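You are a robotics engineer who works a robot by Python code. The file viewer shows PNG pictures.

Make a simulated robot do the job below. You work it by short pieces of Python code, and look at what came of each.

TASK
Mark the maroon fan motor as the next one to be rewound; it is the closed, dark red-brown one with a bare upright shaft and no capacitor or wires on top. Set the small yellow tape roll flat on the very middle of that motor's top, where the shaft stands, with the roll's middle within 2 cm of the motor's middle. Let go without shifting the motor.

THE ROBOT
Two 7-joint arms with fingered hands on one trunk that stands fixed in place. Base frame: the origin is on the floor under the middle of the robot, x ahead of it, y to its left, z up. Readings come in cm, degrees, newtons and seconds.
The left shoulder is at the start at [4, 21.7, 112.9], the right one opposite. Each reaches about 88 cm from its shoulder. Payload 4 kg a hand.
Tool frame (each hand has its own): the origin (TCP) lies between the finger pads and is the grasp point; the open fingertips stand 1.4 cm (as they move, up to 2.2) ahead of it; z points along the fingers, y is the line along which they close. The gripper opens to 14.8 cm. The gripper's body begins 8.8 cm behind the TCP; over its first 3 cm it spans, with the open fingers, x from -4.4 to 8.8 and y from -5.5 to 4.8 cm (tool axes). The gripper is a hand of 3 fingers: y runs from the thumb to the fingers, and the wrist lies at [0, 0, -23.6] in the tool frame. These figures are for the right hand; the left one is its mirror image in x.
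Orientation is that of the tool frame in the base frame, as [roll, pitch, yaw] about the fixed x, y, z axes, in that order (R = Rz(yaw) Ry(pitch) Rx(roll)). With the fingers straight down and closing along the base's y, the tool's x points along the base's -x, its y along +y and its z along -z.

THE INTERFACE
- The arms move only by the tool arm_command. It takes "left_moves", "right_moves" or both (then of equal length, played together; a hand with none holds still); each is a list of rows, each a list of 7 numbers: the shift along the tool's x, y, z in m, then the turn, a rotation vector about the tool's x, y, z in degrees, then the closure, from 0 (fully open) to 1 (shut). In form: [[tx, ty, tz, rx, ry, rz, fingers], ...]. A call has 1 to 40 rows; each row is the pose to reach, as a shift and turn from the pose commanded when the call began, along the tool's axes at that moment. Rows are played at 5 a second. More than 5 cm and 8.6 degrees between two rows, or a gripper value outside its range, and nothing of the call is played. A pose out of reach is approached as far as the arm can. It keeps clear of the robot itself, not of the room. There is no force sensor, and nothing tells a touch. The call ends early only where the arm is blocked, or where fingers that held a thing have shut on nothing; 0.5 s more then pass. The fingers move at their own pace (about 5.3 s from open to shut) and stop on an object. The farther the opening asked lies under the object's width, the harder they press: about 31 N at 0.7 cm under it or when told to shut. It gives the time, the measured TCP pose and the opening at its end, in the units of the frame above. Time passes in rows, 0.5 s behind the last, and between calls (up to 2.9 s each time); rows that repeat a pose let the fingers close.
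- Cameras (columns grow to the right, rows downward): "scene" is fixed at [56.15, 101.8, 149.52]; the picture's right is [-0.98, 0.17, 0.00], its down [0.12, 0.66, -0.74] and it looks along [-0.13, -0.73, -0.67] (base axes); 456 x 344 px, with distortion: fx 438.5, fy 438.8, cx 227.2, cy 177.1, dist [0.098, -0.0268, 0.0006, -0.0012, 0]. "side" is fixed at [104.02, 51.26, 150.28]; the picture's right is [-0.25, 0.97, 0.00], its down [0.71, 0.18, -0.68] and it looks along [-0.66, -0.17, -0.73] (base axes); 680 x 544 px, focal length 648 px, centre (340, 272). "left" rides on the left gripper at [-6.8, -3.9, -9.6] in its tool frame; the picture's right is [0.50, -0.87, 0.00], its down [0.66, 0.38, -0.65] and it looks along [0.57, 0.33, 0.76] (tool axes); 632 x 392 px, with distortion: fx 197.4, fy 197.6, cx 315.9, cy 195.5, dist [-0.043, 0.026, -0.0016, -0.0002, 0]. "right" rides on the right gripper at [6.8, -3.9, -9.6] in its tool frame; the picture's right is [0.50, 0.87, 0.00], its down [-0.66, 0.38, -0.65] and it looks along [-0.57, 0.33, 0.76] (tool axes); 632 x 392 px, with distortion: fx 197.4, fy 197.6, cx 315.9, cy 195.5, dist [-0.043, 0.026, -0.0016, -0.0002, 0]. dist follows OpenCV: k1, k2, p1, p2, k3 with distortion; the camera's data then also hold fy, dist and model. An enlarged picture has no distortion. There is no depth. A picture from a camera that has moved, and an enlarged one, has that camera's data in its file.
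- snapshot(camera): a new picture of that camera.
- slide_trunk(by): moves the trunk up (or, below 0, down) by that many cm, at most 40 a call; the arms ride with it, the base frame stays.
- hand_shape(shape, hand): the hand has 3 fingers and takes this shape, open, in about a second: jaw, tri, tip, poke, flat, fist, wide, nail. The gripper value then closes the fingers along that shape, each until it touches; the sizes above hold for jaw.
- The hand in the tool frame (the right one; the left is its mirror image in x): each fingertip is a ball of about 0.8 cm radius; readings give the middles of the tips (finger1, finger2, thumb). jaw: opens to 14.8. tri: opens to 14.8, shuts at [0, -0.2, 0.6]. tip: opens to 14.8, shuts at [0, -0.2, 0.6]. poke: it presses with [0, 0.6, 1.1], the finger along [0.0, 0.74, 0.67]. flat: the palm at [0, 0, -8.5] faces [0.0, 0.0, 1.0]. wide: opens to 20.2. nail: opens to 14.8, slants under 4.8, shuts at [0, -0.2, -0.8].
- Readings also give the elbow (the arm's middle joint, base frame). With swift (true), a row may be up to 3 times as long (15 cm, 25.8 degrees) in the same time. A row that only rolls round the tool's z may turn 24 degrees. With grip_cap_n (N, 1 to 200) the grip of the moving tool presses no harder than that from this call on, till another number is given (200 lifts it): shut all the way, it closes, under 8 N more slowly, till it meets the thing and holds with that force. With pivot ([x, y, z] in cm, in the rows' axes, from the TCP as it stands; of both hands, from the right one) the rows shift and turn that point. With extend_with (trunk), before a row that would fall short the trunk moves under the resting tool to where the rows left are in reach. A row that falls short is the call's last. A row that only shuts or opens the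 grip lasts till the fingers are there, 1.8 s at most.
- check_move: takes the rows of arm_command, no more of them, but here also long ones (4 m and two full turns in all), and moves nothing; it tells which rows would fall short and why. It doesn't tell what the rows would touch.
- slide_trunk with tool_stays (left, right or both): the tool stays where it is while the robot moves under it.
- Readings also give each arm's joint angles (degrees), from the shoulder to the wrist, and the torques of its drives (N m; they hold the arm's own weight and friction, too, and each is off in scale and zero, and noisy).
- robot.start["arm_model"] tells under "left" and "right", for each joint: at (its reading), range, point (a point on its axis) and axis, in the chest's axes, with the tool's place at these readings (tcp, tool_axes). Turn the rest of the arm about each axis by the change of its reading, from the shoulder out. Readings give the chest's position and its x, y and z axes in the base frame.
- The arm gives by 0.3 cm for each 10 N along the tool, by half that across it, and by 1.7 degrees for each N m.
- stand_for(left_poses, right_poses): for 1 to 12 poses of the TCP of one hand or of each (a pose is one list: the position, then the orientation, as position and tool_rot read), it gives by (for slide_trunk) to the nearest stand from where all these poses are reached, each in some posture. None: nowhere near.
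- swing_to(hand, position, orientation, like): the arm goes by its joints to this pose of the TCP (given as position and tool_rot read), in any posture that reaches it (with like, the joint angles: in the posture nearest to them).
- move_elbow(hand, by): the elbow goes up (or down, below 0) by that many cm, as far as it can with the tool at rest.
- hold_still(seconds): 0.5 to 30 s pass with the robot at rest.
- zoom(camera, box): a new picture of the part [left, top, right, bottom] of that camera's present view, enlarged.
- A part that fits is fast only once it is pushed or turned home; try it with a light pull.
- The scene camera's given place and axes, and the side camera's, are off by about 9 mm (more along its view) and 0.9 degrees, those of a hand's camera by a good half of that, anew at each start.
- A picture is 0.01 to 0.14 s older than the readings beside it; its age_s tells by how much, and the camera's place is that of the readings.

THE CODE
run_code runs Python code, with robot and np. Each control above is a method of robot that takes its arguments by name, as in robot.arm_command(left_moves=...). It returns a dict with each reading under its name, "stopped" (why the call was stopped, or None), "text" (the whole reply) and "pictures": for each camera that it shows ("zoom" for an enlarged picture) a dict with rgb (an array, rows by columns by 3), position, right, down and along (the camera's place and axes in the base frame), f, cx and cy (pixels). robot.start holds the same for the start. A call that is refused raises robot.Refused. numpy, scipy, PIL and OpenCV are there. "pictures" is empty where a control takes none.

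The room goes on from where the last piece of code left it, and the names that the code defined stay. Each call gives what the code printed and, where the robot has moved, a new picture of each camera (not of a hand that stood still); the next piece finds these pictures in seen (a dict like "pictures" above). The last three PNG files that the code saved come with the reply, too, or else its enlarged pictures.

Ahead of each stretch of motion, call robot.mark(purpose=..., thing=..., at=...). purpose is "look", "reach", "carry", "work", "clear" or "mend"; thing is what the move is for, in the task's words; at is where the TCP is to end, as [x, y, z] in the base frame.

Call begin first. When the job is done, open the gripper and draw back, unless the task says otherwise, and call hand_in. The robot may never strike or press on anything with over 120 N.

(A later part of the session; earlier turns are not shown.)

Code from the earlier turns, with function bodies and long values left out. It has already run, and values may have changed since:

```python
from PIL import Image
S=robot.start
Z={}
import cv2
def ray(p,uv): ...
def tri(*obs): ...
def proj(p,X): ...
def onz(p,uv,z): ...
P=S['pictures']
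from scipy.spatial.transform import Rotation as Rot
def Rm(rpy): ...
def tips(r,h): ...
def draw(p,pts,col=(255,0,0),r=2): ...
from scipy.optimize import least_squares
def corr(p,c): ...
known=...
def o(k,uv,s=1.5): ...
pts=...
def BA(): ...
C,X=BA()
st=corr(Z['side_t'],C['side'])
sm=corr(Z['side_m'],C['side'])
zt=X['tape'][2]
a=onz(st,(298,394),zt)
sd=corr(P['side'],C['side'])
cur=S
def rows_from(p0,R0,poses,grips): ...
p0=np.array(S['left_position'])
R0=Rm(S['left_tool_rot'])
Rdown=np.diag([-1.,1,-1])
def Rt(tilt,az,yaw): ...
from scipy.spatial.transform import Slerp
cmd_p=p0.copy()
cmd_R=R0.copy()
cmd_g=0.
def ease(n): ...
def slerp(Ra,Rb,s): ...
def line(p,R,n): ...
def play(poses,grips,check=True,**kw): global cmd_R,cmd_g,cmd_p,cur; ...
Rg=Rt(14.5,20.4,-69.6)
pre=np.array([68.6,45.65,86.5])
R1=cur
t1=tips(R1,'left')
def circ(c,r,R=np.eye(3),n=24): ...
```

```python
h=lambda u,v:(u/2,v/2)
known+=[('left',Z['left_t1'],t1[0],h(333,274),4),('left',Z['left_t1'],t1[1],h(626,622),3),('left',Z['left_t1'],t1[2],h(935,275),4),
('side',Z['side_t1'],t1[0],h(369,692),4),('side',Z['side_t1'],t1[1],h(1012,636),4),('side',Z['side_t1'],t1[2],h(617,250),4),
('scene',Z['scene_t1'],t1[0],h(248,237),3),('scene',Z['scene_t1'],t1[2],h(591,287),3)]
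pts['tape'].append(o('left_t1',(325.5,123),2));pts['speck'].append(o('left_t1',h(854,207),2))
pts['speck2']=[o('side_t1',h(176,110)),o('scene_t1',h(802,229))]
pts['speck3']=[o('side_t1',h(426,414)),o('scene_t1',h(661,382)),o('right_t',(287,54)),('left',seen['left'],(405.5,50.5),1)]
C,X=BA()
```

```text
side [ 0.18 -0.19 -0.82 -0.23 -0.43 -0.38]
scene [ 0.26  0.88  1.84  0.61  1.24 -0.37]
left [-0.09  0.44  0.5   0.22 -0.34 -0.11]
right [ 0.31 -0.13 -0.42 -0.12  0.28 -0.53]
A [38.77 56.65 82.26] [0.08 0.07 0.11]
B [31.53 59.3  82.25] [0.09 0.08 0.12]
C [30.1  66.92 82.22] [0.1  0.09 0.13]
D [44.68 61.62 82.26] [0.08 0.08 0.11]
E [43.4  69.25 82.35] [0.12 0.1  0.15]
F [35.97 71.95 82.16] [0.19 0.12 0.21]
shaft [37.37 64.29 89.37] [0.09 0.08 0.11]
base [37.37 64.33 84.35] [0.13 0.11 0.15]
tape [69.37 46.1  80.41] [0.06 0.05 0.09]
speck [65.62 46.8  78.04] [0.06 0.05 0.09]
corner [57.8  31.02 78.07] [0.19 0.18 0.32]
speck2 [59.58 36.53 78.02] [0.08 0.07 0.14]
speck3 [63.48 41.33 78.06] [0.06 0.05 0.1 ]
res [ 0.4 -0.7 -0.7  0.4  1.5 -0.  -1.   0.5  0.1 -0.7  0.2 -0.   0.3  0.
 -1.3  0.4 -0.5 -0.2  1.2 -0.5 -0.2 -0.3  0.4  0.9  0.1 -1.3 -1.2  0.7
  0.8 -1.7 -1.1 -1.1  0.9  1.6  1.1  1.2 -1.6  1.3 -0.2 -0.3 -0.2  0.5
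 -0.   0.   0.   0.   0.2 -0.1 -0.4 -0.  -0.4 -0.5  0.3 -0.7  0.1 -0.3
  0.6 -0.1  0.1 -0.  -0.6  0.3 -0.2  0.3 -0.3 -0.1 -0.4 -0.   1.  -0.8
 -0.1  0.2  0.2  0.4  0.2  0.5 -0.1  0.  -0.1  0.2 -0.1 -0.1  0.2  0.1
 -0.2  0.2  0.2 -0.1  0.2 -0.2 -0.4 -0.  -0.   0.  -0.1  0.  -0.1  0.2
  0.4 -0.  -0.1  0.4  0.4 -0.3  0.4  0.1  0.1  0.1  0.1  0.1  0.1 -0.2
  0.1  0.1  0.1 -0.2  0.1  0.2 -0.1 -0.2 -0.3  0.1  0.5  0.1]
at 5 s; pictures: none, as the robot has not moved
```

```python
pg=np.array([69.40,46.11,79.70])-Rg[:,2]*0.57
robot.mark(purpose='reach',thing='small yellow tape roll',at=[float(v) for v in pg.round(1)])
poses=line(pg,Rg,7)
play(poses+[poses[-1]],[0.5]*5+[0.53,0.56,0.80],grip_cap_n=9)
R2=cur;print(tips(cur,'left'))
Z['left_t2']=robot.zoom(camera='left',box=[220,100,420,260])['pictures']['zoom']
Z['side_t2']=robot.zoom(camera='side',box=[315,410,435,506])['pictures']['zoom']
Z['scene_t2']=robot.zoom(camera='scene',box=[50,225,140,293])['pictures']['zoom']
for k in ['left_t2','side_t2','scene_t2']:
    p=corr(Z[k],C[k.split('_')[0]])
    im=draw(p,np.vstack([tips(cur,'left'),circ(X['tape'],2.25),X['tape']]),r=1)
    Image.fromarray(cv2.resize(im,None,fx=1.5,fy=1.5)).save(k+'.png')
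```

```text
clock: 8.5
left_position: [69.29, 46.11, 80.46]
left_tool_rot: [165.4, 0.2, 110.4]
left_grip_width: 4.46
left_shape: jaw
left_fingertips: [[-2.54, 1.46, 0.47], [2.58, 1.43, 0.47], [0.02, -2.91, 0.46]]
left_joint angles: [72.7, 11.0, 50.3, 28.6, 110.4, 94.1, 139.9]
left_joint torques: [15.13, 2.5, -2.79, 2.58, -0.09, -0.09, -0.21]
left_elbow: [38.38, 30.88, 104.35]
right_position: [45.25, 1.53, 101.34]
right_tool_rot: [-179.9, -0.1, -180.0]
right_grip_width: 14.79
right_shape: jaw
right_fingertips: [[7.07, 4.06, 0.65], [-7.03, 4.07, 0.62], [-0.06, -8.21, 0.56]]
right_joint angles: [102.8, 11.2, -84.6, 95.1, -117.4, 119.1, 134.9]
right_joint torques: [18.91, 1.8, 6.5, -0.96, 0.03, -0.05, 0.2]
right_elbow: [39.37, -26.01, 121.41]
left joints allow a turn about the tool's z of: [320.0, -30.0]
trunk travel left (down, up): [-29.9, 20.7]
chest position: [0.66, 0.17, 112.92]
chest axes: [[1.0, 0.0, -0.0053], [0.0, 1.0, -0.0012], [0.0053, 0.0012, 1.0]]
stopped None cmd [69.27 46.06 80.25] [165.5   0.  110.4]
[[71.61075936 44.26281239 80.38206474]
 [69.79888006 49.05152271 80.35663057]
 [66.75372471 45.18371621 79.28126932]]
at 8 s; pictures: scene, left, side, left_t2.png, side_t2.png, scene_t2.png
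```

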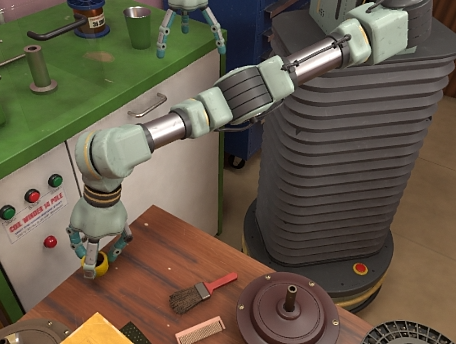

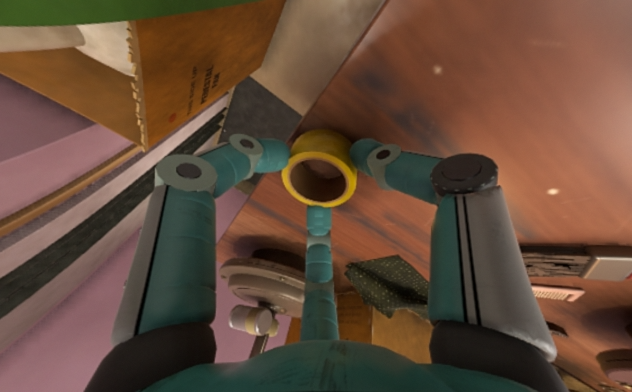

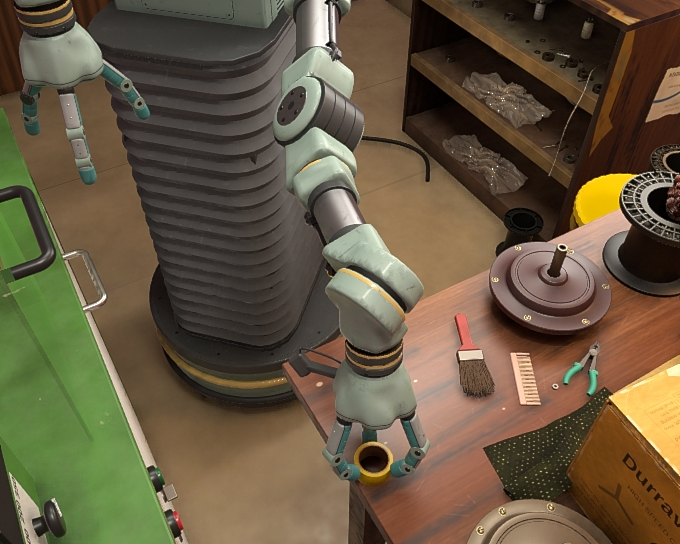

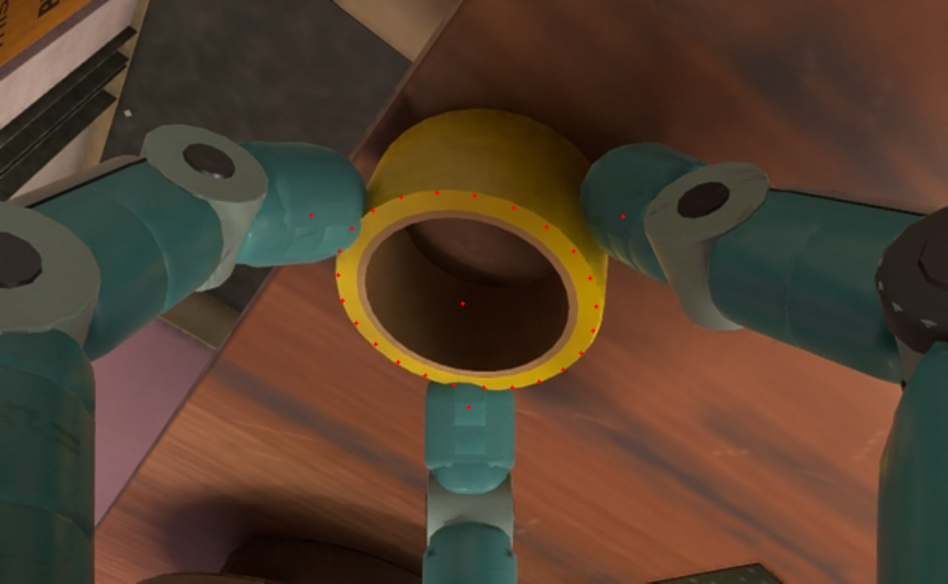

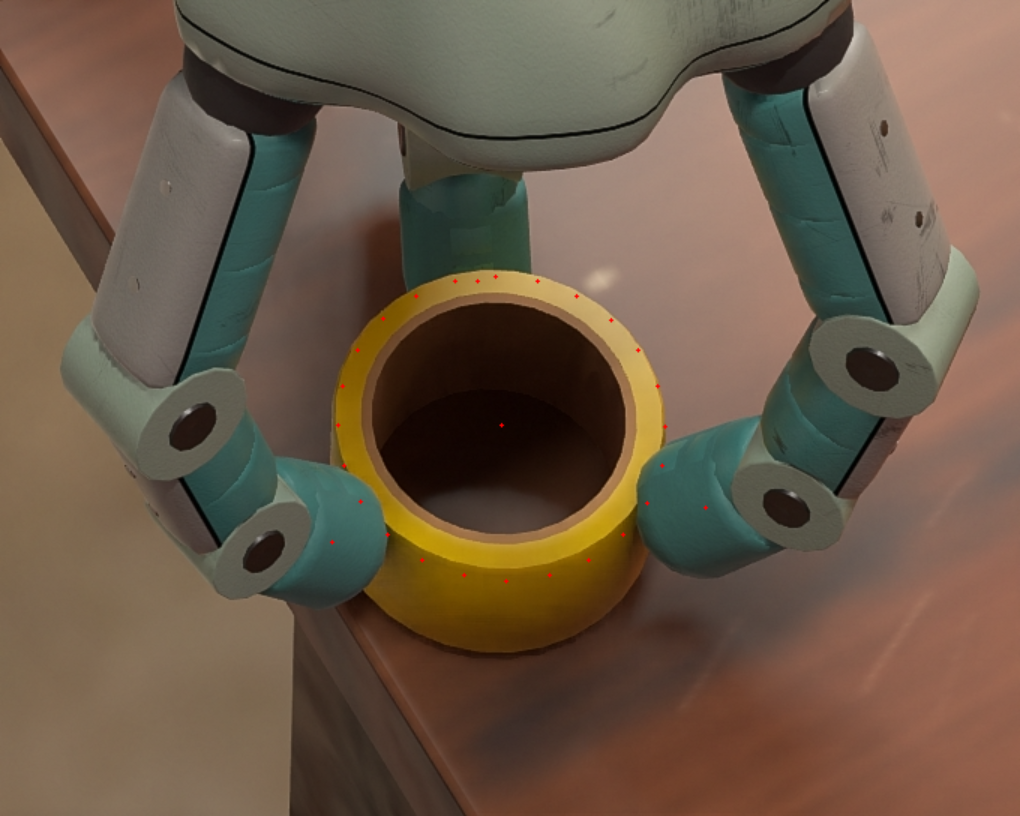

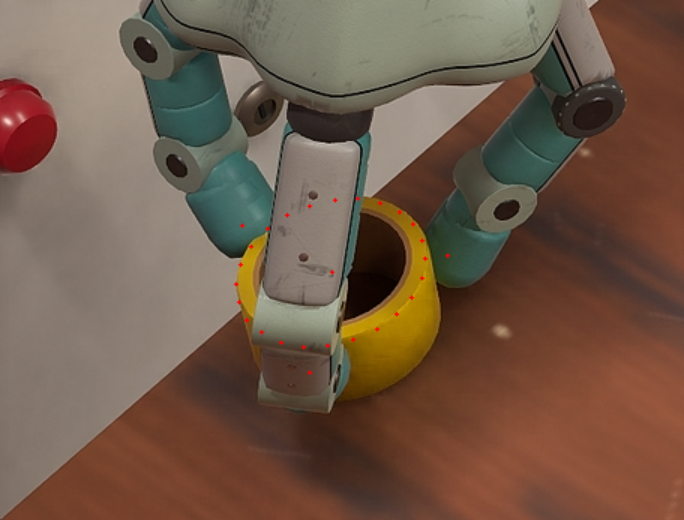

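```python
from scipy.ndimage import map_coordinates, gaussian_filter
def Rn(n):
    n=np.array(n,float);n/=np.linalg.norm(n);a=np.cross([0,1,0],n);a/=np.linalg.norm(a);return np.stack([a,np.cross(n,a),n],1)
def fit_ring(ps,c0,n0,r=1.74,win=(10,6,3),show=None):
    x=np.array(list(c0)+[n0[0]/n0[2],n0[1]/n0[2]])
    for w in win:
        E=[]
        for p in ps:
            g=gaussian_filter(np.log(p['rgb'][...,0].astype(float)+10),0.8)
            q=proj(p,circ(x[:3],r,Rn([x[3],x[4],1]),72))
            t=np.roll(q,-1,0)-np.roll(q,1,0);nn=np.stack([t[:,1],-t[:,0]],1);nn/=np.linalg.norm(nn,axis=1)[:,None]
            nn*=np.sign(((q-q.mean(0))*nn).sum(1))[:,None]
            s=np.arange(-w,w+.01,.25)
            pp=q[:,None]+s[None,:,None]*nn[:,None]
            v=map_coordinates(g,[pp[...,1],pp[...,0]],order=1);d=np.gradient(v,axis=1)
            j=d.argmax(1);e=pp[np.arange(72),j];ok=d.max(1)>0.02
            oo=e+2*nn;rgb=np.stack([map_coordinates(p['rgb'][...,k].astype(float),[oo[:,1],oo[:,0]],order=1) for k in range(3)],1)
            ok&=rgb[:,0]>1.5*rgb[:,2]
            E.append((p,e,nn,ok))
        def f(x):
            return np.concatenate([((proj(p,circ(x[:3],r,Rn([x[3],x[4],1]),72))-e)*nn).sum(1)[ok] for p,e,nn,ok in E])
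        s=least_squares(f,x,loss='cauchy',f_scale=1.);x=s.x
    n=np.array([x[3],x[4],1]);n/=np.linalg.norm(n)
    print('ring',x[:3].round(2),'n',n.round(3),'tilt',np.degrees(np.arccos(n[2])).round(1),'med res',np.median(abs(s.fun)).round(2),len(s.fun))
    return x[:3],n
cl=lambda k:corr(Z[k],C[k.split('_')[0]])
for k in ['side_t','left_t1','scene_t','left_t2','side_t2']:
    print(k,end=' ');c,n=fit_ring([cl(k)],X['tape'],[0,0,1])
    if k=='left_t2':
        Rr=Rm(cur['left_tool_rot']);ct=Rr.T@(c-cur['left_position']);nt=Rr.T@n;print('tool',ct,nt,'tip depth',(np.array(cur['left_fingertips'])-ct)@nt)
for az in (20,35,50):
    Rp=Rt(12,az,az-90)
    pa=np.array([37.37,64.3,94.5])
    print(az,robot.check_move(left_moves=rows_from(cmd_p,cmd_R,[(cmd_p+[-1,1,5],cmd_R),(np.array([52,56,94]),slerp(cmd_R,Rp,.5)),(pa,Rp),(pa-[0,0,8],Rp),(pa+[0,0,6],Rp)],[.8]*5))['text'])
z=robot.zoom(camera='left',box=[270,125,380,220])
```

```text
side_t ring [69.39 46.09 80.51] n [-0.004 -0.     1.   ] tilt 0.2 med res 0.19 72
left_t1 ring [69.42 46.15 80.29] n [-0.007  0.007  1.   ] tilt 0.6 med res 0.04 72
scene_t ring [69.37 46.11 80.48] n [-0.002  0.002  1.   ] tilt 0.1 med res 0.02 72
left_t2 ring [69.31 46.01 80.5 ] n [-0.034 -0.003  0.999] tilt 2.0 med res 0.05 72
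tool [-0.10168808 -0.01148629 -0.03992502] [ 0.00603152  0.21989934 -0.97550392] tip depth [-0.18856172 -0.16427734 -1.12432609]
side_t2 ring [69.31 46.05 80.53] n [-0.034 -0.006  0.999] tilt 2.0 med res 0.03 72
20 every row is in reach
left fingertips at the last pose, as now bent (base frame): [[39.5, 62.4, 100.5], [37.8, 67.1, 100.5], [34.7, 63.3, 99.6]]
35 every row is in reach
left fingertips at the last pose, as now bent (base frame): [[39.9, 63.0, 100.5], [37.1, 67.1, 100.5], [35.0, 62.6, 99.6]]
50 every row is in reach
left fingertips at the last pose, as now bent (base frame): [[40.1, 63.7, 100.5], [36.3, 66.9, 100.5], [35.5, 62.1, 99.6]]
at 8 s; pictures: scene, side, 059_zoom.png
```

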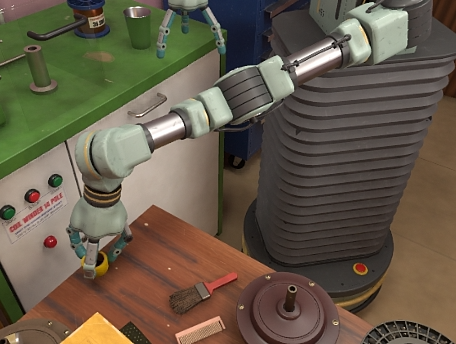

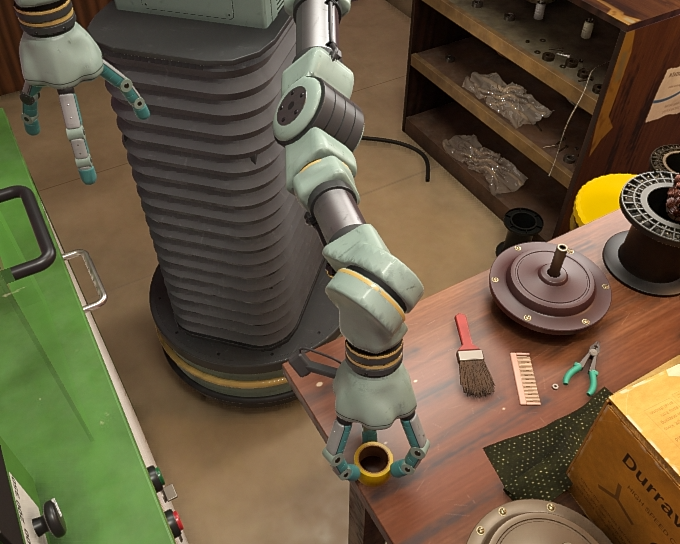

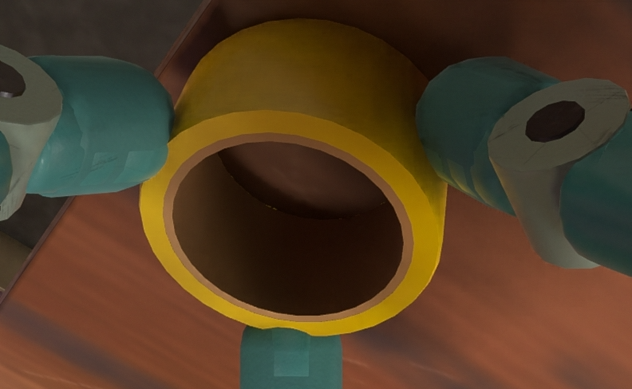

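```python
robot.mark(purpose='carry',thing='small yellow tape roll',at=[37.4,64.3,86.6])
play(line(cmd_p+[-0.5,0.3,2.2],cmd_R,3),0.8)
def inhand(name):
    global ct,nt
    Z[name]=robot.zoom(camera='left',box=[220,100,420,260])['pictures']['zoom']
    Rr=Rm(cur['left_tool_rot'])
    c,n=fit_ring([cl(name)],np.array(cur['left_position'])+Rr@ct,Rr@nt)
    ct=Rr.T@(c-cur['left_position']);nt=Rr.T@n;print('tool',ct.round(2),nt.round(3),'tip depth',((np.array(cur['left_fingertips'])-ct)@nt).round(2))
    return c,n
c,n=inhand('left_t3')
```

```text
clock: 10.1
left_position: [68.67, 46.46, 82.7]
left_tool_rot: [165.4, 0.0, 110.3]
left_grip_width: 4.42
left_shape: jaw
left_fingertips: [[-2.54, 1.46, 0.47], [2.58, 1.43, 0.47], [0.02, -2.91, 0.46]]
left_joint angles: [72.8, 9.6, 49.7, 35.1, 108.1, 100.6, 134.3]
left_joint torques: [16.65, 3.37, -2.77, 2.58, 0.28, -0.18, -0.15]
left_elbow: [38.84, 30.12, 104.16]
right_position: [45.25, 1.53, 101.35]
right_tool_rot: [-179.9, -0.1, -180.0]
right_grip_width: 14.79
right_shape: jaw
right_fingertips: [[7.07, 4.06, 0.65], [-7.03, 4.07, 0.62], [-0.06, -8.21, 0.56]]
right_joint angles: [102.8, 11.2, -84.6, 95.1, -117.4, 119.1, 134.9]
right_joint torques: [18.54, 1.83, 6.34, -0.87, 0.05, -0.02, 0.1]
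right_elbow: [39.37, -26.01, 121.41]
left joints allow a turn about the tool's z of: [320.0, -30.0]
trunk travel left (down, up): [-29.9, 20.7]
chest position: [0.66, 0.17, 112.92]
chest axes: [[1.0, 0.0, -0.0054], [0.0, 1.0, -0.0012], [0.0054, 0.0012, 1.0]]
stopped None cmd [68.77 46.36 82.45] [165.5   0.  110.4]
ring [68.79 46.4  82.62] n [-0.032 -0.008  0.999] tilt 1.9 med res 0.14 59
tool [-0.1   0.07  0.1 ] [ 0.004  0.22  -0.975] tip depth [-0.06 -0.05 -1.  ]
at 10 s; pictures: scene, left, side, 063_zoom.png
```

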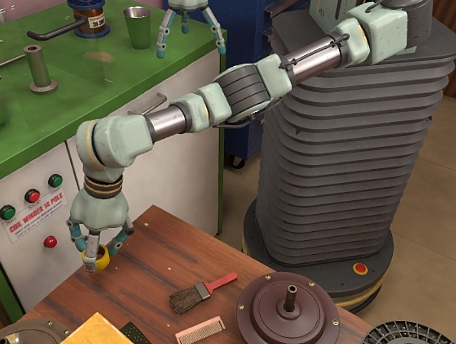

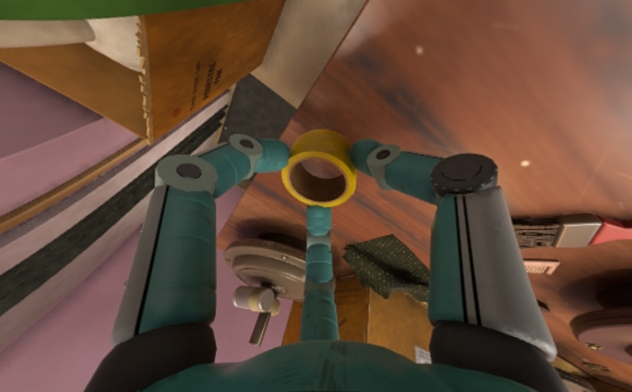

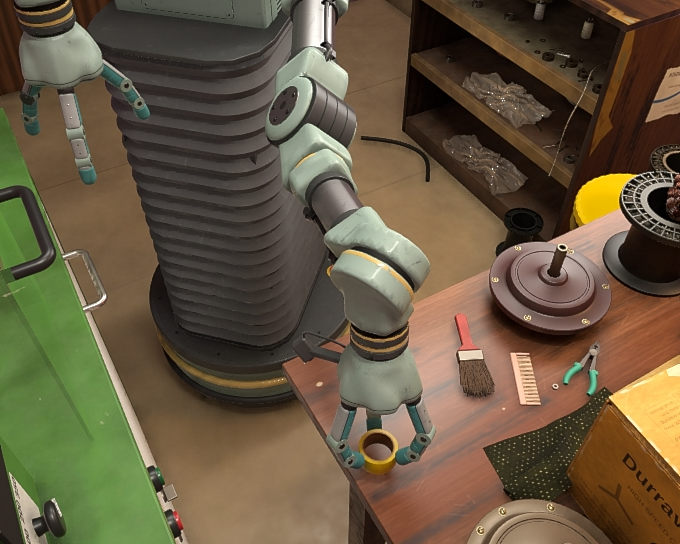

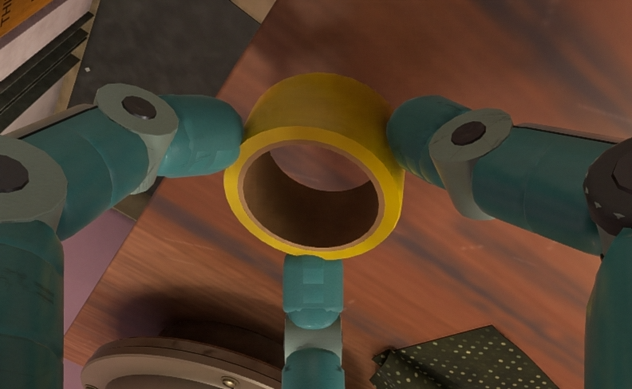

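```python
a,b=Z['left_t2']['rgb'],Z['left_t3']['rgb']
def ym(a):
    hs=cv2.cvtColor(a,cv2.COLOR_RGB2HSV);m=(hs[...,0]>17)&(hs[...,0]<32)&(hs[...,1]>170);m[:,:210]=0;m[:,420:]=0;m[275:]=0;return m
for im in (a,b):
    y,x=np.nonzero(ym(im));print(len(x),x.mean(),y.mean(),x.min(),x.max(),y.min(),y.max())
ov=np.stack([a[...,0],b[...,0],b[...,0]],2)[50:290,190:440]
Image.fromarray(cv2.resize(ov,None,fx=3,fy=3)).save('a.png')
```

```text
12721 321.54618347614183 146.29455231506958 224 405 73 258
12838 322.3821467518305 145.17479358155475 224 403 73 258
at 10 s; pictures: a.png
```

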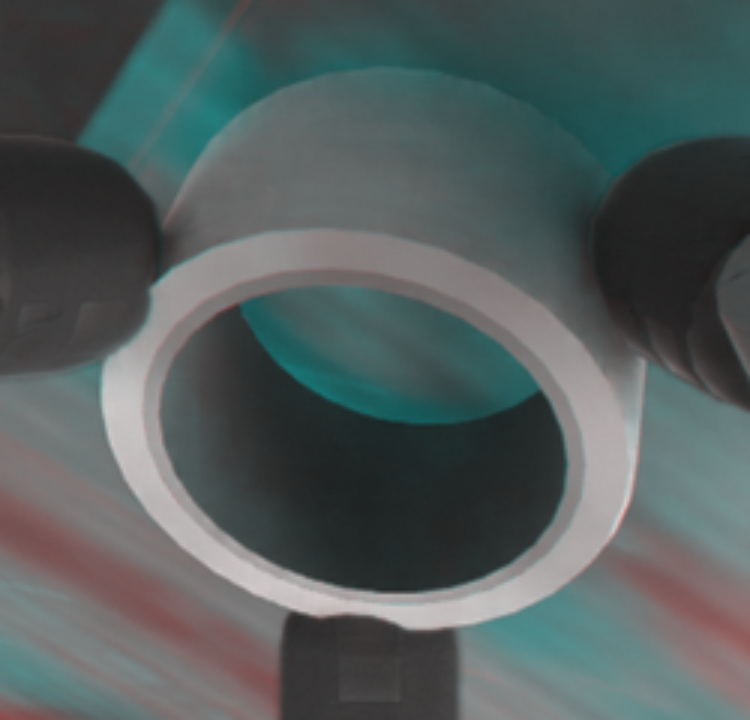

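```python
ct=np.array([-0.07,0,-0.03]);nt=np.array([0.005,0.22,-0.9755])
Rp=Rt(12.7,30,-60);print(Rp@nt)
pa=np.array([37.38,64.30,93.4])-Rp@ct
n=18;s=ease(n)[:,None]
B=[cmd_p,cmd_p+[-5,2.5,10],pa+[11,-6.3,2.0],pa]
path=(1-s)**3*B[0]+3*s*(1-s)**2*B[1]+3*s*s*(1-s)*B[2]+s**3*B[3]
print(np.c_[np.linalg.norm(path[:,:2]-X['shaft'][:2],axis=1),path[:,2]-2.45].round(1).T)
play(list(zip(path,slerp(cmd_R,Rp,s[:,0]))),0.8)
R4=cur
Z['left_4']=robot.zoom(camera='left',box=[220,100,420,260])['pictures']['zoom']
Z['left_4w']=robot.zoom(camera='left',box=[200,20,440,220])['pictures']['zoom']
Z['side_4']=robot.zoom(camera='side',box=[495,185,635,297])['pictures']['zoom']
Z['scene_4']=robot.zoom(camera='scene',box=[240,240,350,322])['pictures']['zoom']
for k in ['left_4w','side_4','scene_4']:
    im=draw(cl(k),np.vstack([circ(X['shaft'],.68,n=10),circ(np.array(cur['left_position'])+Rp@ct,2.25)]+[X[q] for q in 'ABCDEF']),r=1)
    Image.fromarray(cv2.resize(im,None,fx=2,fy=2)).save(k+'.png')
```

```text
[-0.00236349  0.00440894  1.00000011]
[[36.  35.6 34.9 33.7 32.1 29.9 27.3 24.1 20.7 17.1 13.5 10.2  7.1  4.6
   2.6  1.1  0.2  0.1]
 [80.2 80.9 81.9 83.2 84.7 86.2 87.6 88.9 90.  90.7 91.2 91.5 91.5 91.4
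  91.3 91.1 91.  90.9]]
clock: 12.0
left_position: [60.87, 50.5, 90.36]
left_tool_rot: [166.0, -0.2, 113.4]
left_grip_width: 3.34
left_shape: jaw
left_fingertips: [[-1.78, 1.03, 0.48], [1.83, 1.06, 0.54], [0.01, -2.34, 0.52]]
left_joint angles: [70.0, 7.4, 47.5, 65.8, 89.3, 133.7, 102.1]
left_joint torques: [15.2, 2.62, -4.58, 2.42, 0.05, 0.01, -0.24]
left_elbow: [38.57, 28.36, 102.23]
right_position: [45.25, 1.53, 101.35]
right_tool_rot: [-179.9, -0.1, -180.0]
right_grip_width: 14.79
right_shape: jaw
right_fingertips: [[7.07, 4.06, 0.65], [-7.03, 4.07, 0.62], [-0.06, -8.21, 0.56]]
right_joint angles: [103.0, 11.2, -84.6, 94.9, -117.2, 119.2, 134.7]
right_joint torques: [18.23, 2.81, 6.18, -1.82, 0.02, -0.04, 0.13]
right_elbow: [39.51, -25.68, 121.58]
left joints allow a turn about the tool's z of: [270.0, -60.0]
trunk travel left (down, up): [-29.8, 20.8]
chest position: [0.75, 0.1, 112.79]
chest axes: [[1.0, -0.0001, -0.0052], [0.0001, 1.0, -0.0012], [0.0052, 0.0012, 1.0]]
stopped in row 8 (left hand): the held thing left the tool; the commanded pose is now the measured one
stopped stopped in row 8 (left hand): the held thing left the tool; the commanded pose is now the measured one cmd [37.35 64.36 93.37] [167.3   0.  120. ]
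at 13 s; pictures: scene, left, side, left_4w.png, side_4.png, scene_4.png
```

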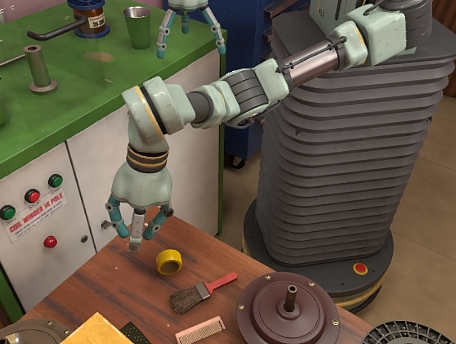

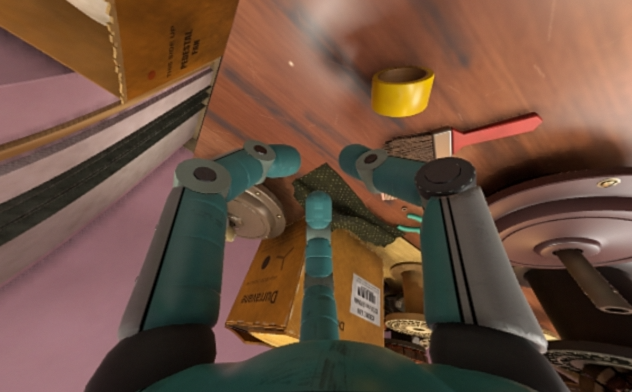

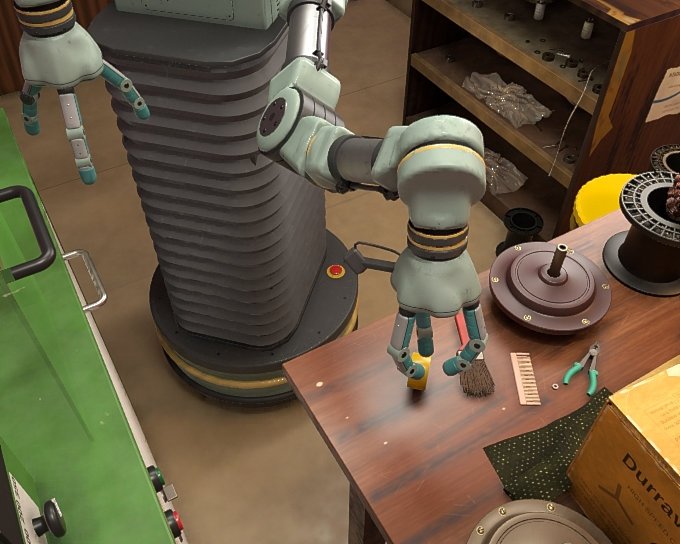

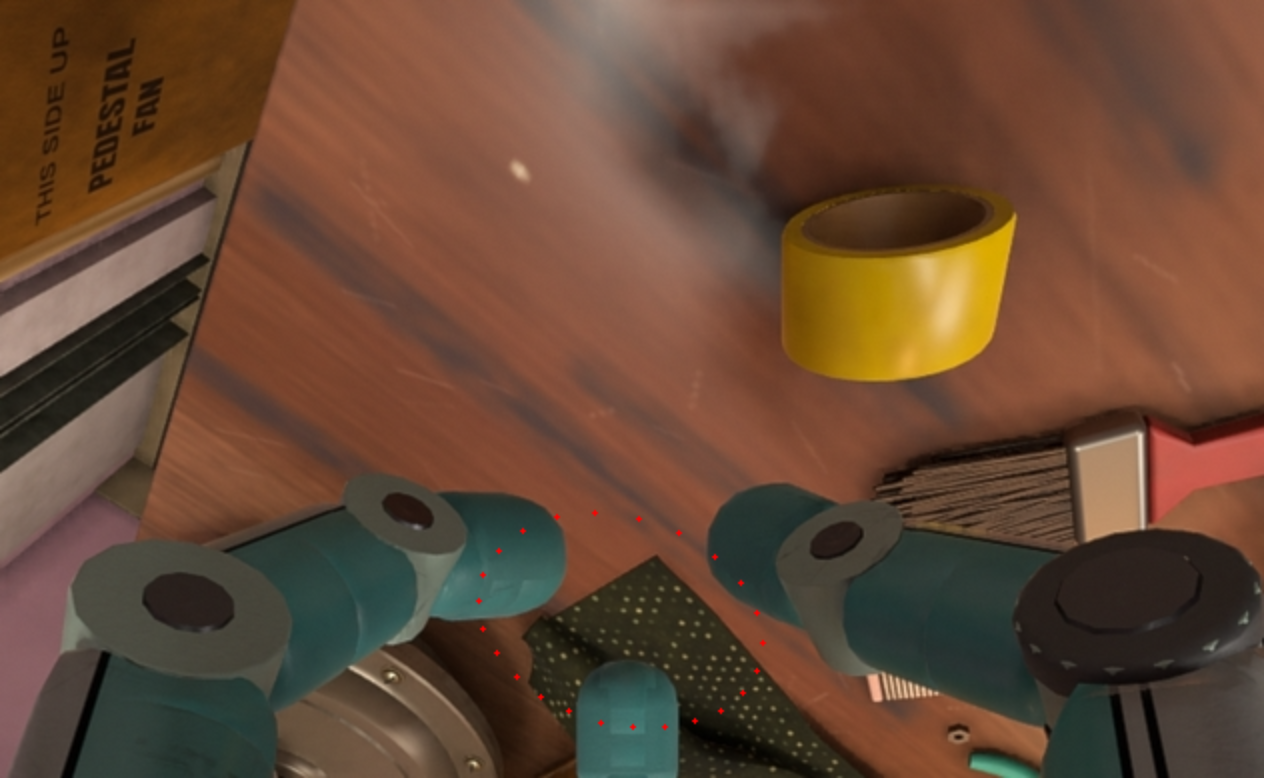

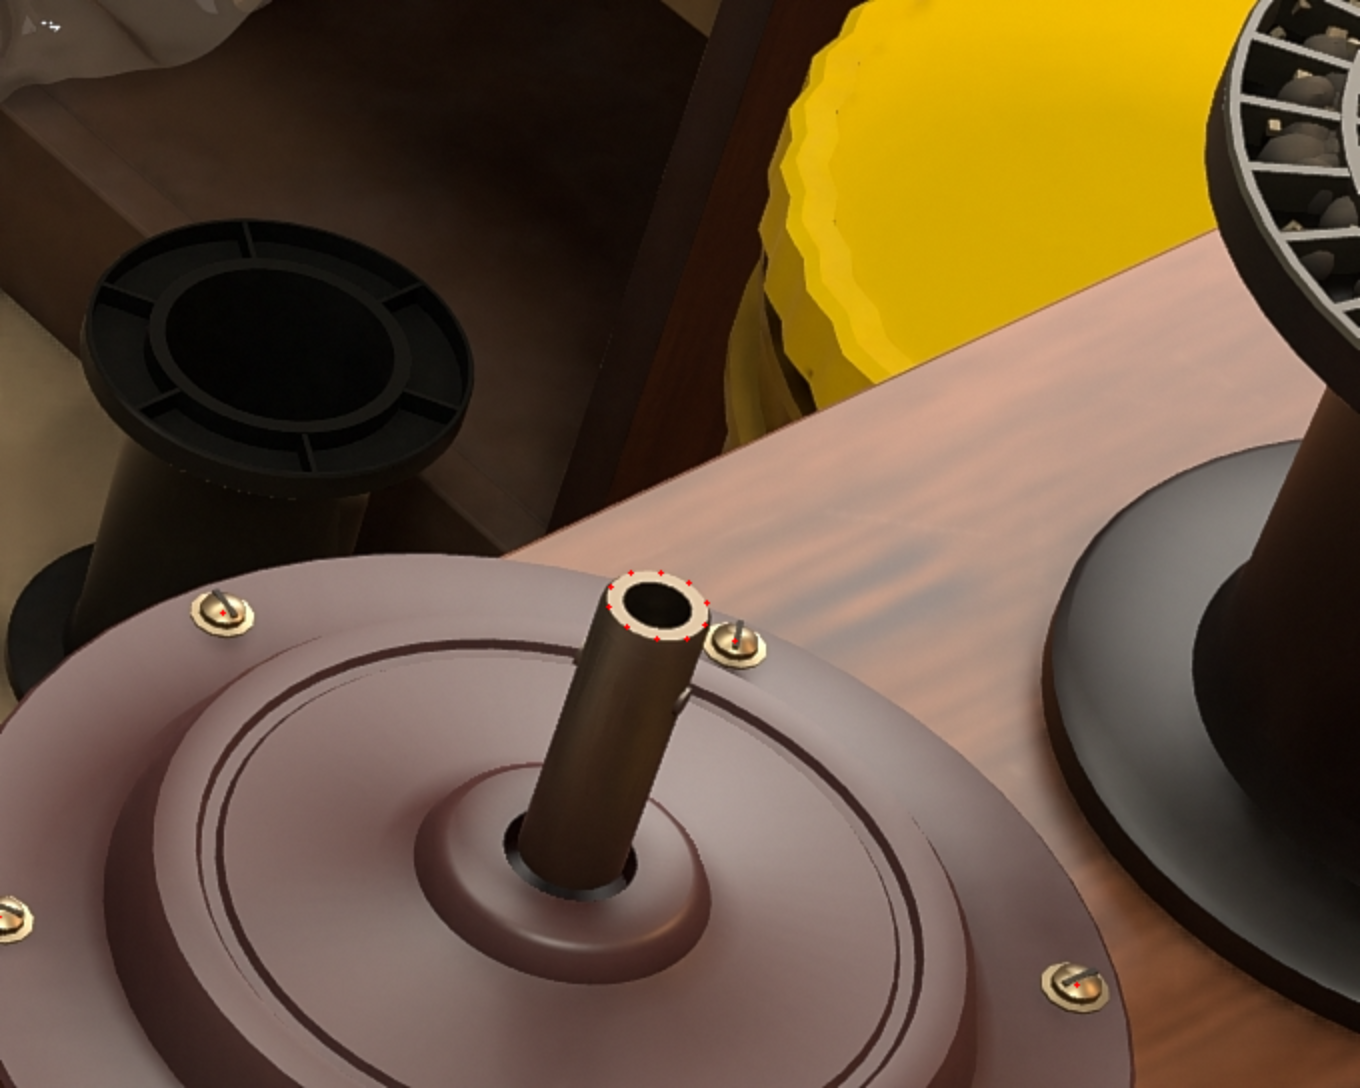

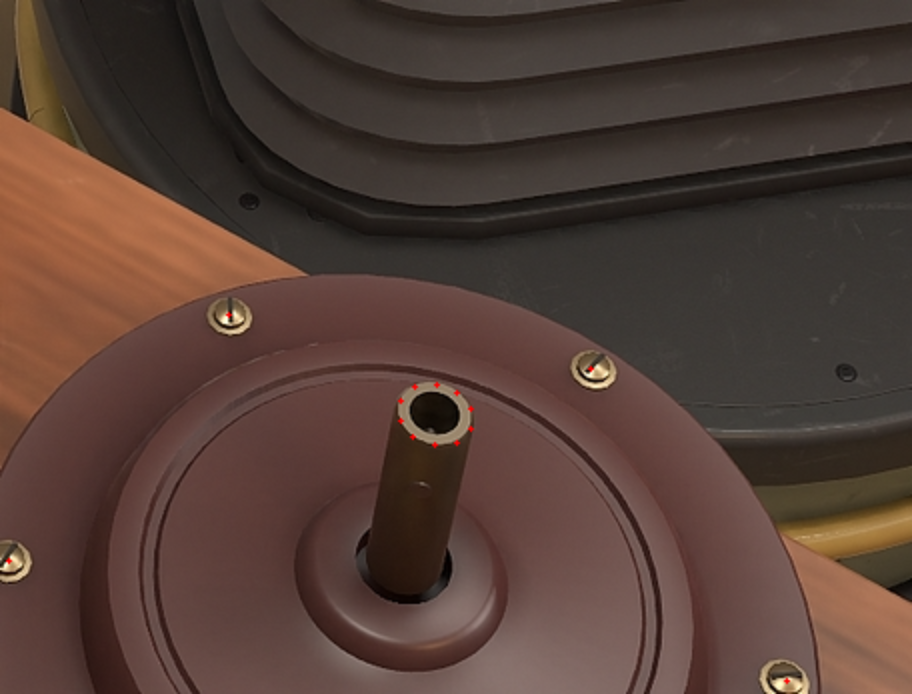

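```python
cmd_p=np.array(cur['left_position'],float);cmd_R=Rm(cur['left_tool_rot'])
r=robot.zoom(camera='left',box=[200,20,440,220]);print(r['text'])
Z['left_5']=r['pictures']['zoom']
Z['side_5']=robot.zoom(camera='side',box=[370,325,490,421])['pictures']['zoom']
Z['scene_5']=robot.zoom(camera='scene',box=[130,232,210,292])['pictures']['zoom']
def ym2(a):
    hs=cv2.cvtColor(a,cv2.COLOR_RGB2HSV);return (hs[...,0]>19)&(hs[...,0]<32)&(hs[...,1]>170)
for k in ('left_4w','left_5'):
    m=ym2(Z[k]['rgb']);m[:,:300]=0;m[230:]=0;y,x=np.nonzero(m);print(len(x),x.mean(),y.mean(),Z[k]['position'],Z[k]['along'])
for k in ['left_5','side_5','scene_5']:
    Image.fromarray(cv2.resize(Z[k]['rgb'],None,fx=2,fy=2)).save(k+'.png')
```

```text
1.92 times; it has an f, cx and cy of its own
5420 446.77619926199264 153.9830258302583 [57.86 41.79 98.73] [ 0.2316  0.7197 -0.6546]
5750 483.56365217391306 152.39739130434782 [57.87 41.78 98.73] [ 0.2314  0.7197 -0.6546]
at 13 s; pictures: left_5.png, side_5.png, scene_5.png
```

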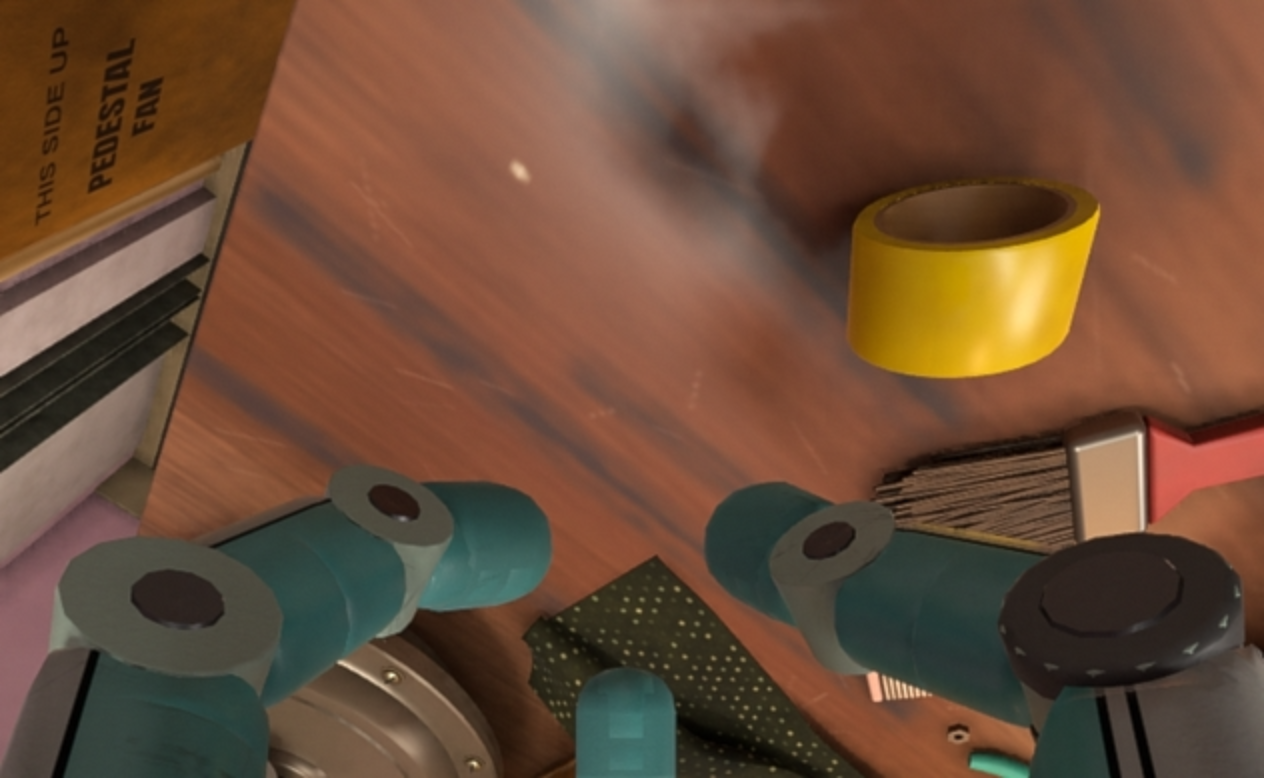

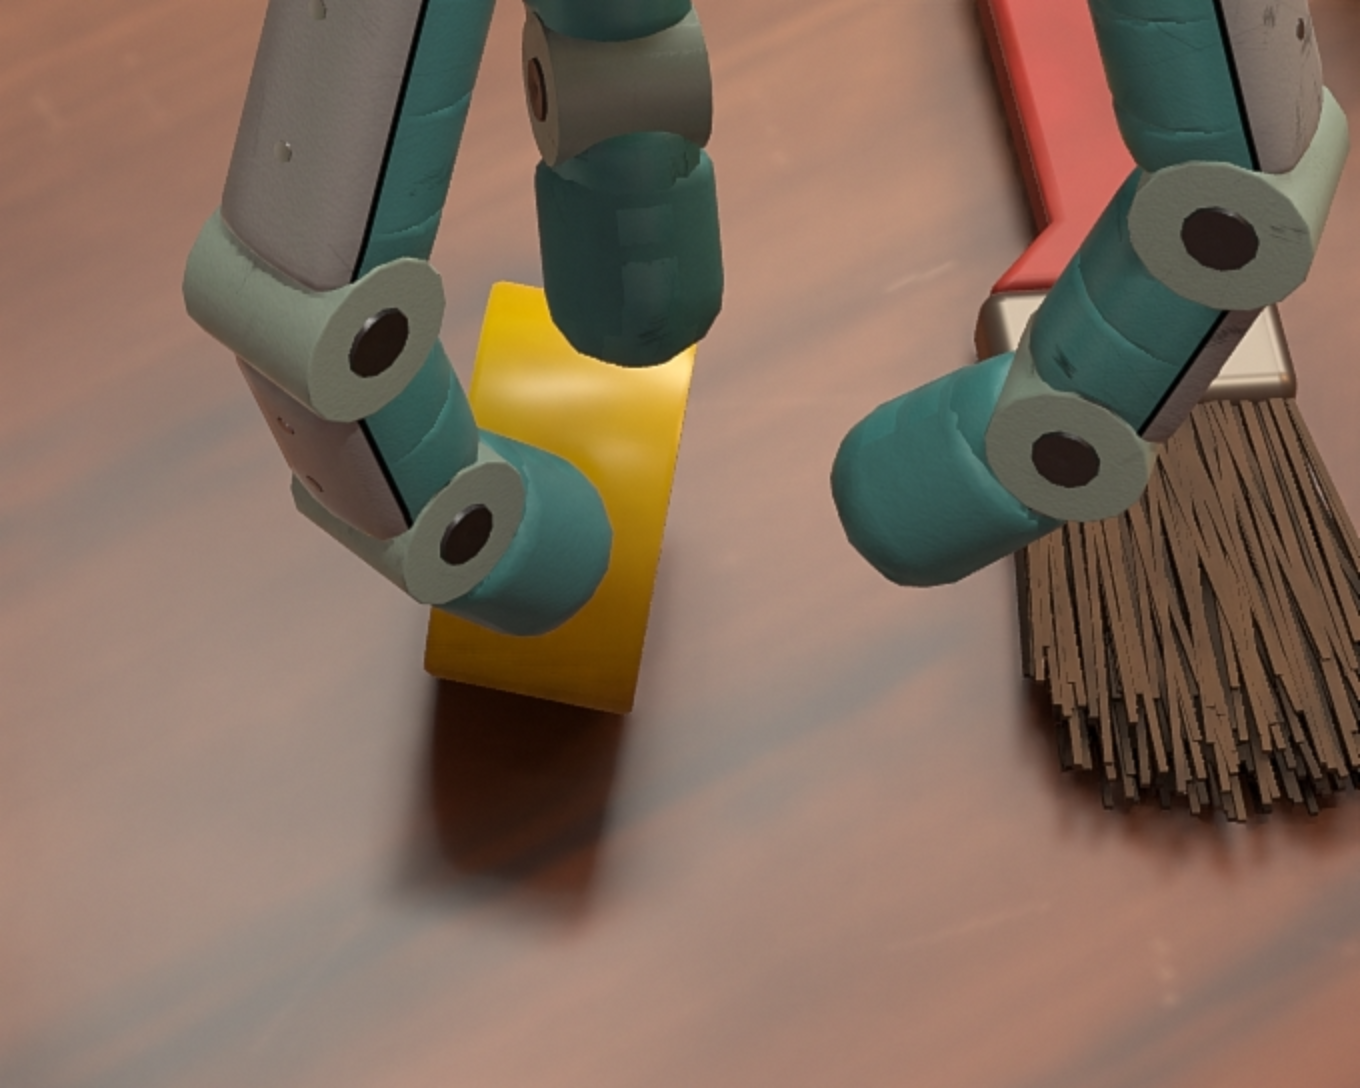

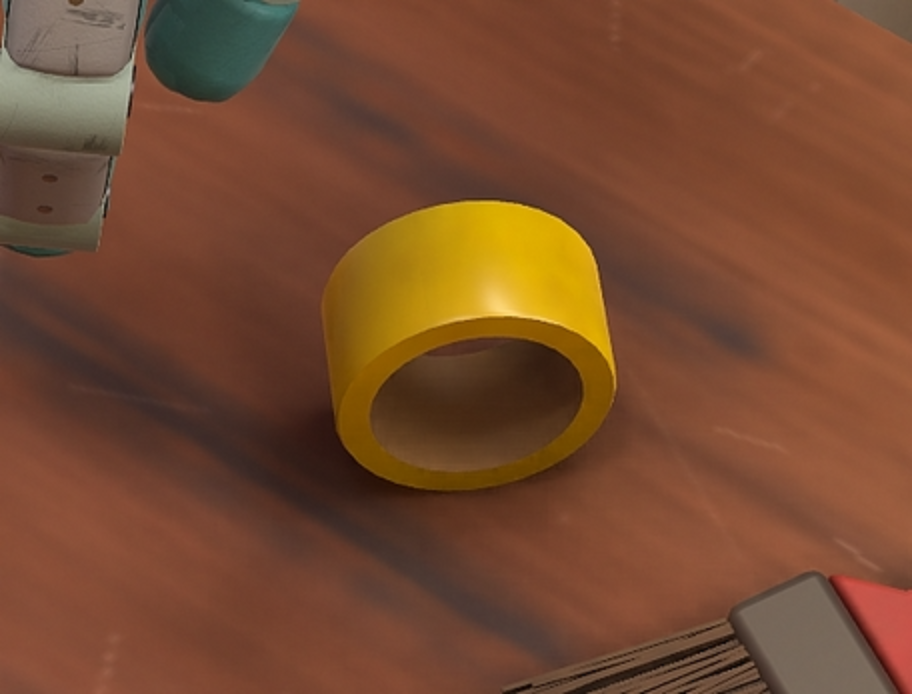

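```python
r=robot.zoom(camera='left',box=[200,20,440,220]);Z['left_6']=r['pictures']['zoom']
Z['scene_6']=robot.zoom(camera='scene',box=[130,232,210,292])['pictures']['zoom']
def blob(k):
    hs=cv2.cvtColor(Z[k]['rgb'],cv2.COLOR_RGB2HSV);m=((hs[...,0]>16)&(hs[...,0]<32)&(hs[...,1]>200)).astype(np.uint8)
    if k.startswith('left'): m[:,:200]=0
    n,l,st_,ce=cv2.connectedComponentsWithStats(m);i=1+st_[1:,4].argmax();y,x=np.nonzero(l==i);return np.c_[x,y].astype(float)
for k in ('left_5','left_6','scene_5','scene_6'): b=blob(k);print(k,len(b),b.mean(0))
dirs=np.stack([np.cos(np.linspace(0,2*np.pi,36,endpoint=False)),np.sin(np.linspace(0,2*np.pi,36,endpoint=False))])
def cyl(c,n,N=90): 
    n=np.array(n)/np.linalg.norm(n);a=np.cross(n,[1,0.01,0.02]);a/=np.linalg.norm(a);R=np.stack([a,np.cross(n,a),n],1)
    return np.vstack([circ(c+1.2*n,2.25,R,N),circ(c-1.2*n,2.25,R,N)])
def fit_stand(keys,c0,az0):
    sup={k:(blob(k)@dirs).max(0)+.3 for k in keys}
    f=lambda x:np.concatenate([(proj(cl(k),cyl(x[:3],[np.cos(np.radians(x[3])),np.sin(np.radians(x[3])),0]))@dirs).max(0)-sup[k] for k in keys])
    s=least_squares(f,list(c0)+[az0],loss='soft_l1');print(s.x.round(2),np.abs(s.fun).mean().round(2));return s.x
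xs=fit_stand(['left_6','scene_6'],[56,48,80.3],110)
sd=corr(P['side'],C['side'])
for n_,uv in dict(edge1=(284,364),edge2=(480,274),edge3=(350,480),brushtip=(460,315),fer=(457,352),br=(463,395),br2=(494,392)).items(): print(n_,onz(sd,uv,78.05).round(1))
print(robot.snapshot(camera='side')['text'])
```

```text
left_5 6102 [475.87332022 147.84988528]
left_6 6096 [475.97473753 147.83284121]
scene_5 10997 [231.23470037 159.6691825 ]
scene_6 10986 [231.24904424 159.62697979]
[55.32 48.95 80.31 89.85] 0.95
edge1 [57.8 31.  78. ]
edge2 [34.3 54.7 78. ]
edge3 [71.4 43.8 78. ]
brushtip [43.1 52.8 78. ]
fer [49.7 53.3 78. ]
br [56.3 55.1 78. ]
br2 [54.8 58.9 78. ]
taken
at 13 s; pictures: 075_zoom.png, 076_zoom.png
```

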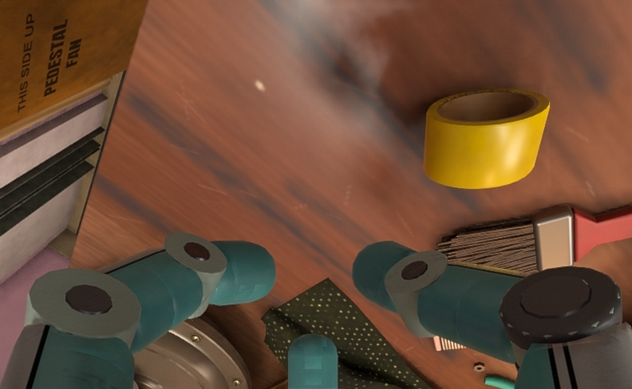

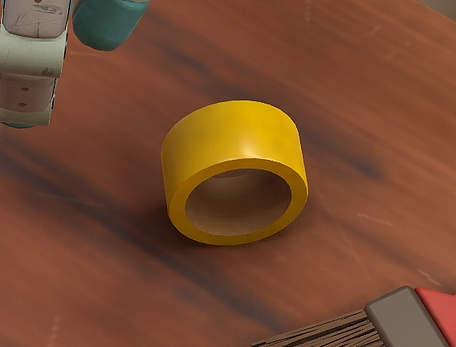

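```python
Z['scene_b']=robot.zoom(camera='scene',box=[140,240,250,322])['pictures']['zoom']
Z['left_b']=robot.zoom(camera='left',box=[355,55,495,180])['pictures']['zoom']
Z['side_b']=robot.zoom(camera='side',box=[395,315,515,411])['pictures']['zoom']
land=np.array([55.32,52.4,78.05])
for k in ['scene_b','left_b','side_b']:
    p=cl(k);im=cv2.resize(p['rgb'],None,fx=2,fy=2)
    for zz,col in ((0,(0,255,255)),(0.7,(0,255,0))):
        for q in proj(p,circ(land+[0,0,zz],2.25,n=36)): cv2.circle(im,(int(2*q[0]),int(2*q[1])),2,col,-1)
    Image.fromarray(im).save(k+'.png')
for yaw in (-105,-120):
  for tilt in (0,3):
    R=Rt(tilt,30,yaw)
    print(yaw,tilt,robot.check_move(left_moves=rows_from(cmd_p,cmd_R,[([55,51,87],R),([55,51,83],R),([55.3,54.5,84],R),([55.3,52.6,79.6],R),([46,58,93],R),([37.4,64.3,93],R),([37.4,64.3,86],R)],[.5]*7))['text'])
```

```text
-105 0 every row is in reach
left fingertips at the last pose, as now bent (base frame): [[38.0, 62.0, 85.4], [39.0, 65.8, 85.4], [35.2, 64.9, 85.4]]
-105 3 every row is in reach
left fingertips at the last pose, as now bent (base frame): [[38.0, 62.1, 85.4], [39.0, 65.8, 85.5], [35.3, 64.9, 85.4]]
-120 0 every row is in reach
left fingertips at the last pose, as now bent (base frame): [[37.4, 62.0, 85.4], [39.4, 65.4, 85.4], [35.5, 65.4, 85.4]]
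-120 3 every row is in reach
left fingertips at the last pose, as now bent (base frame): [[37.4, 62.0, 85.4], [39.4, 65.4, 85.6], [35.5, 65.4, 85.4]]
at 13 s; pictures: scene, side, scene_b.png, left_b.png, side_b.png
```

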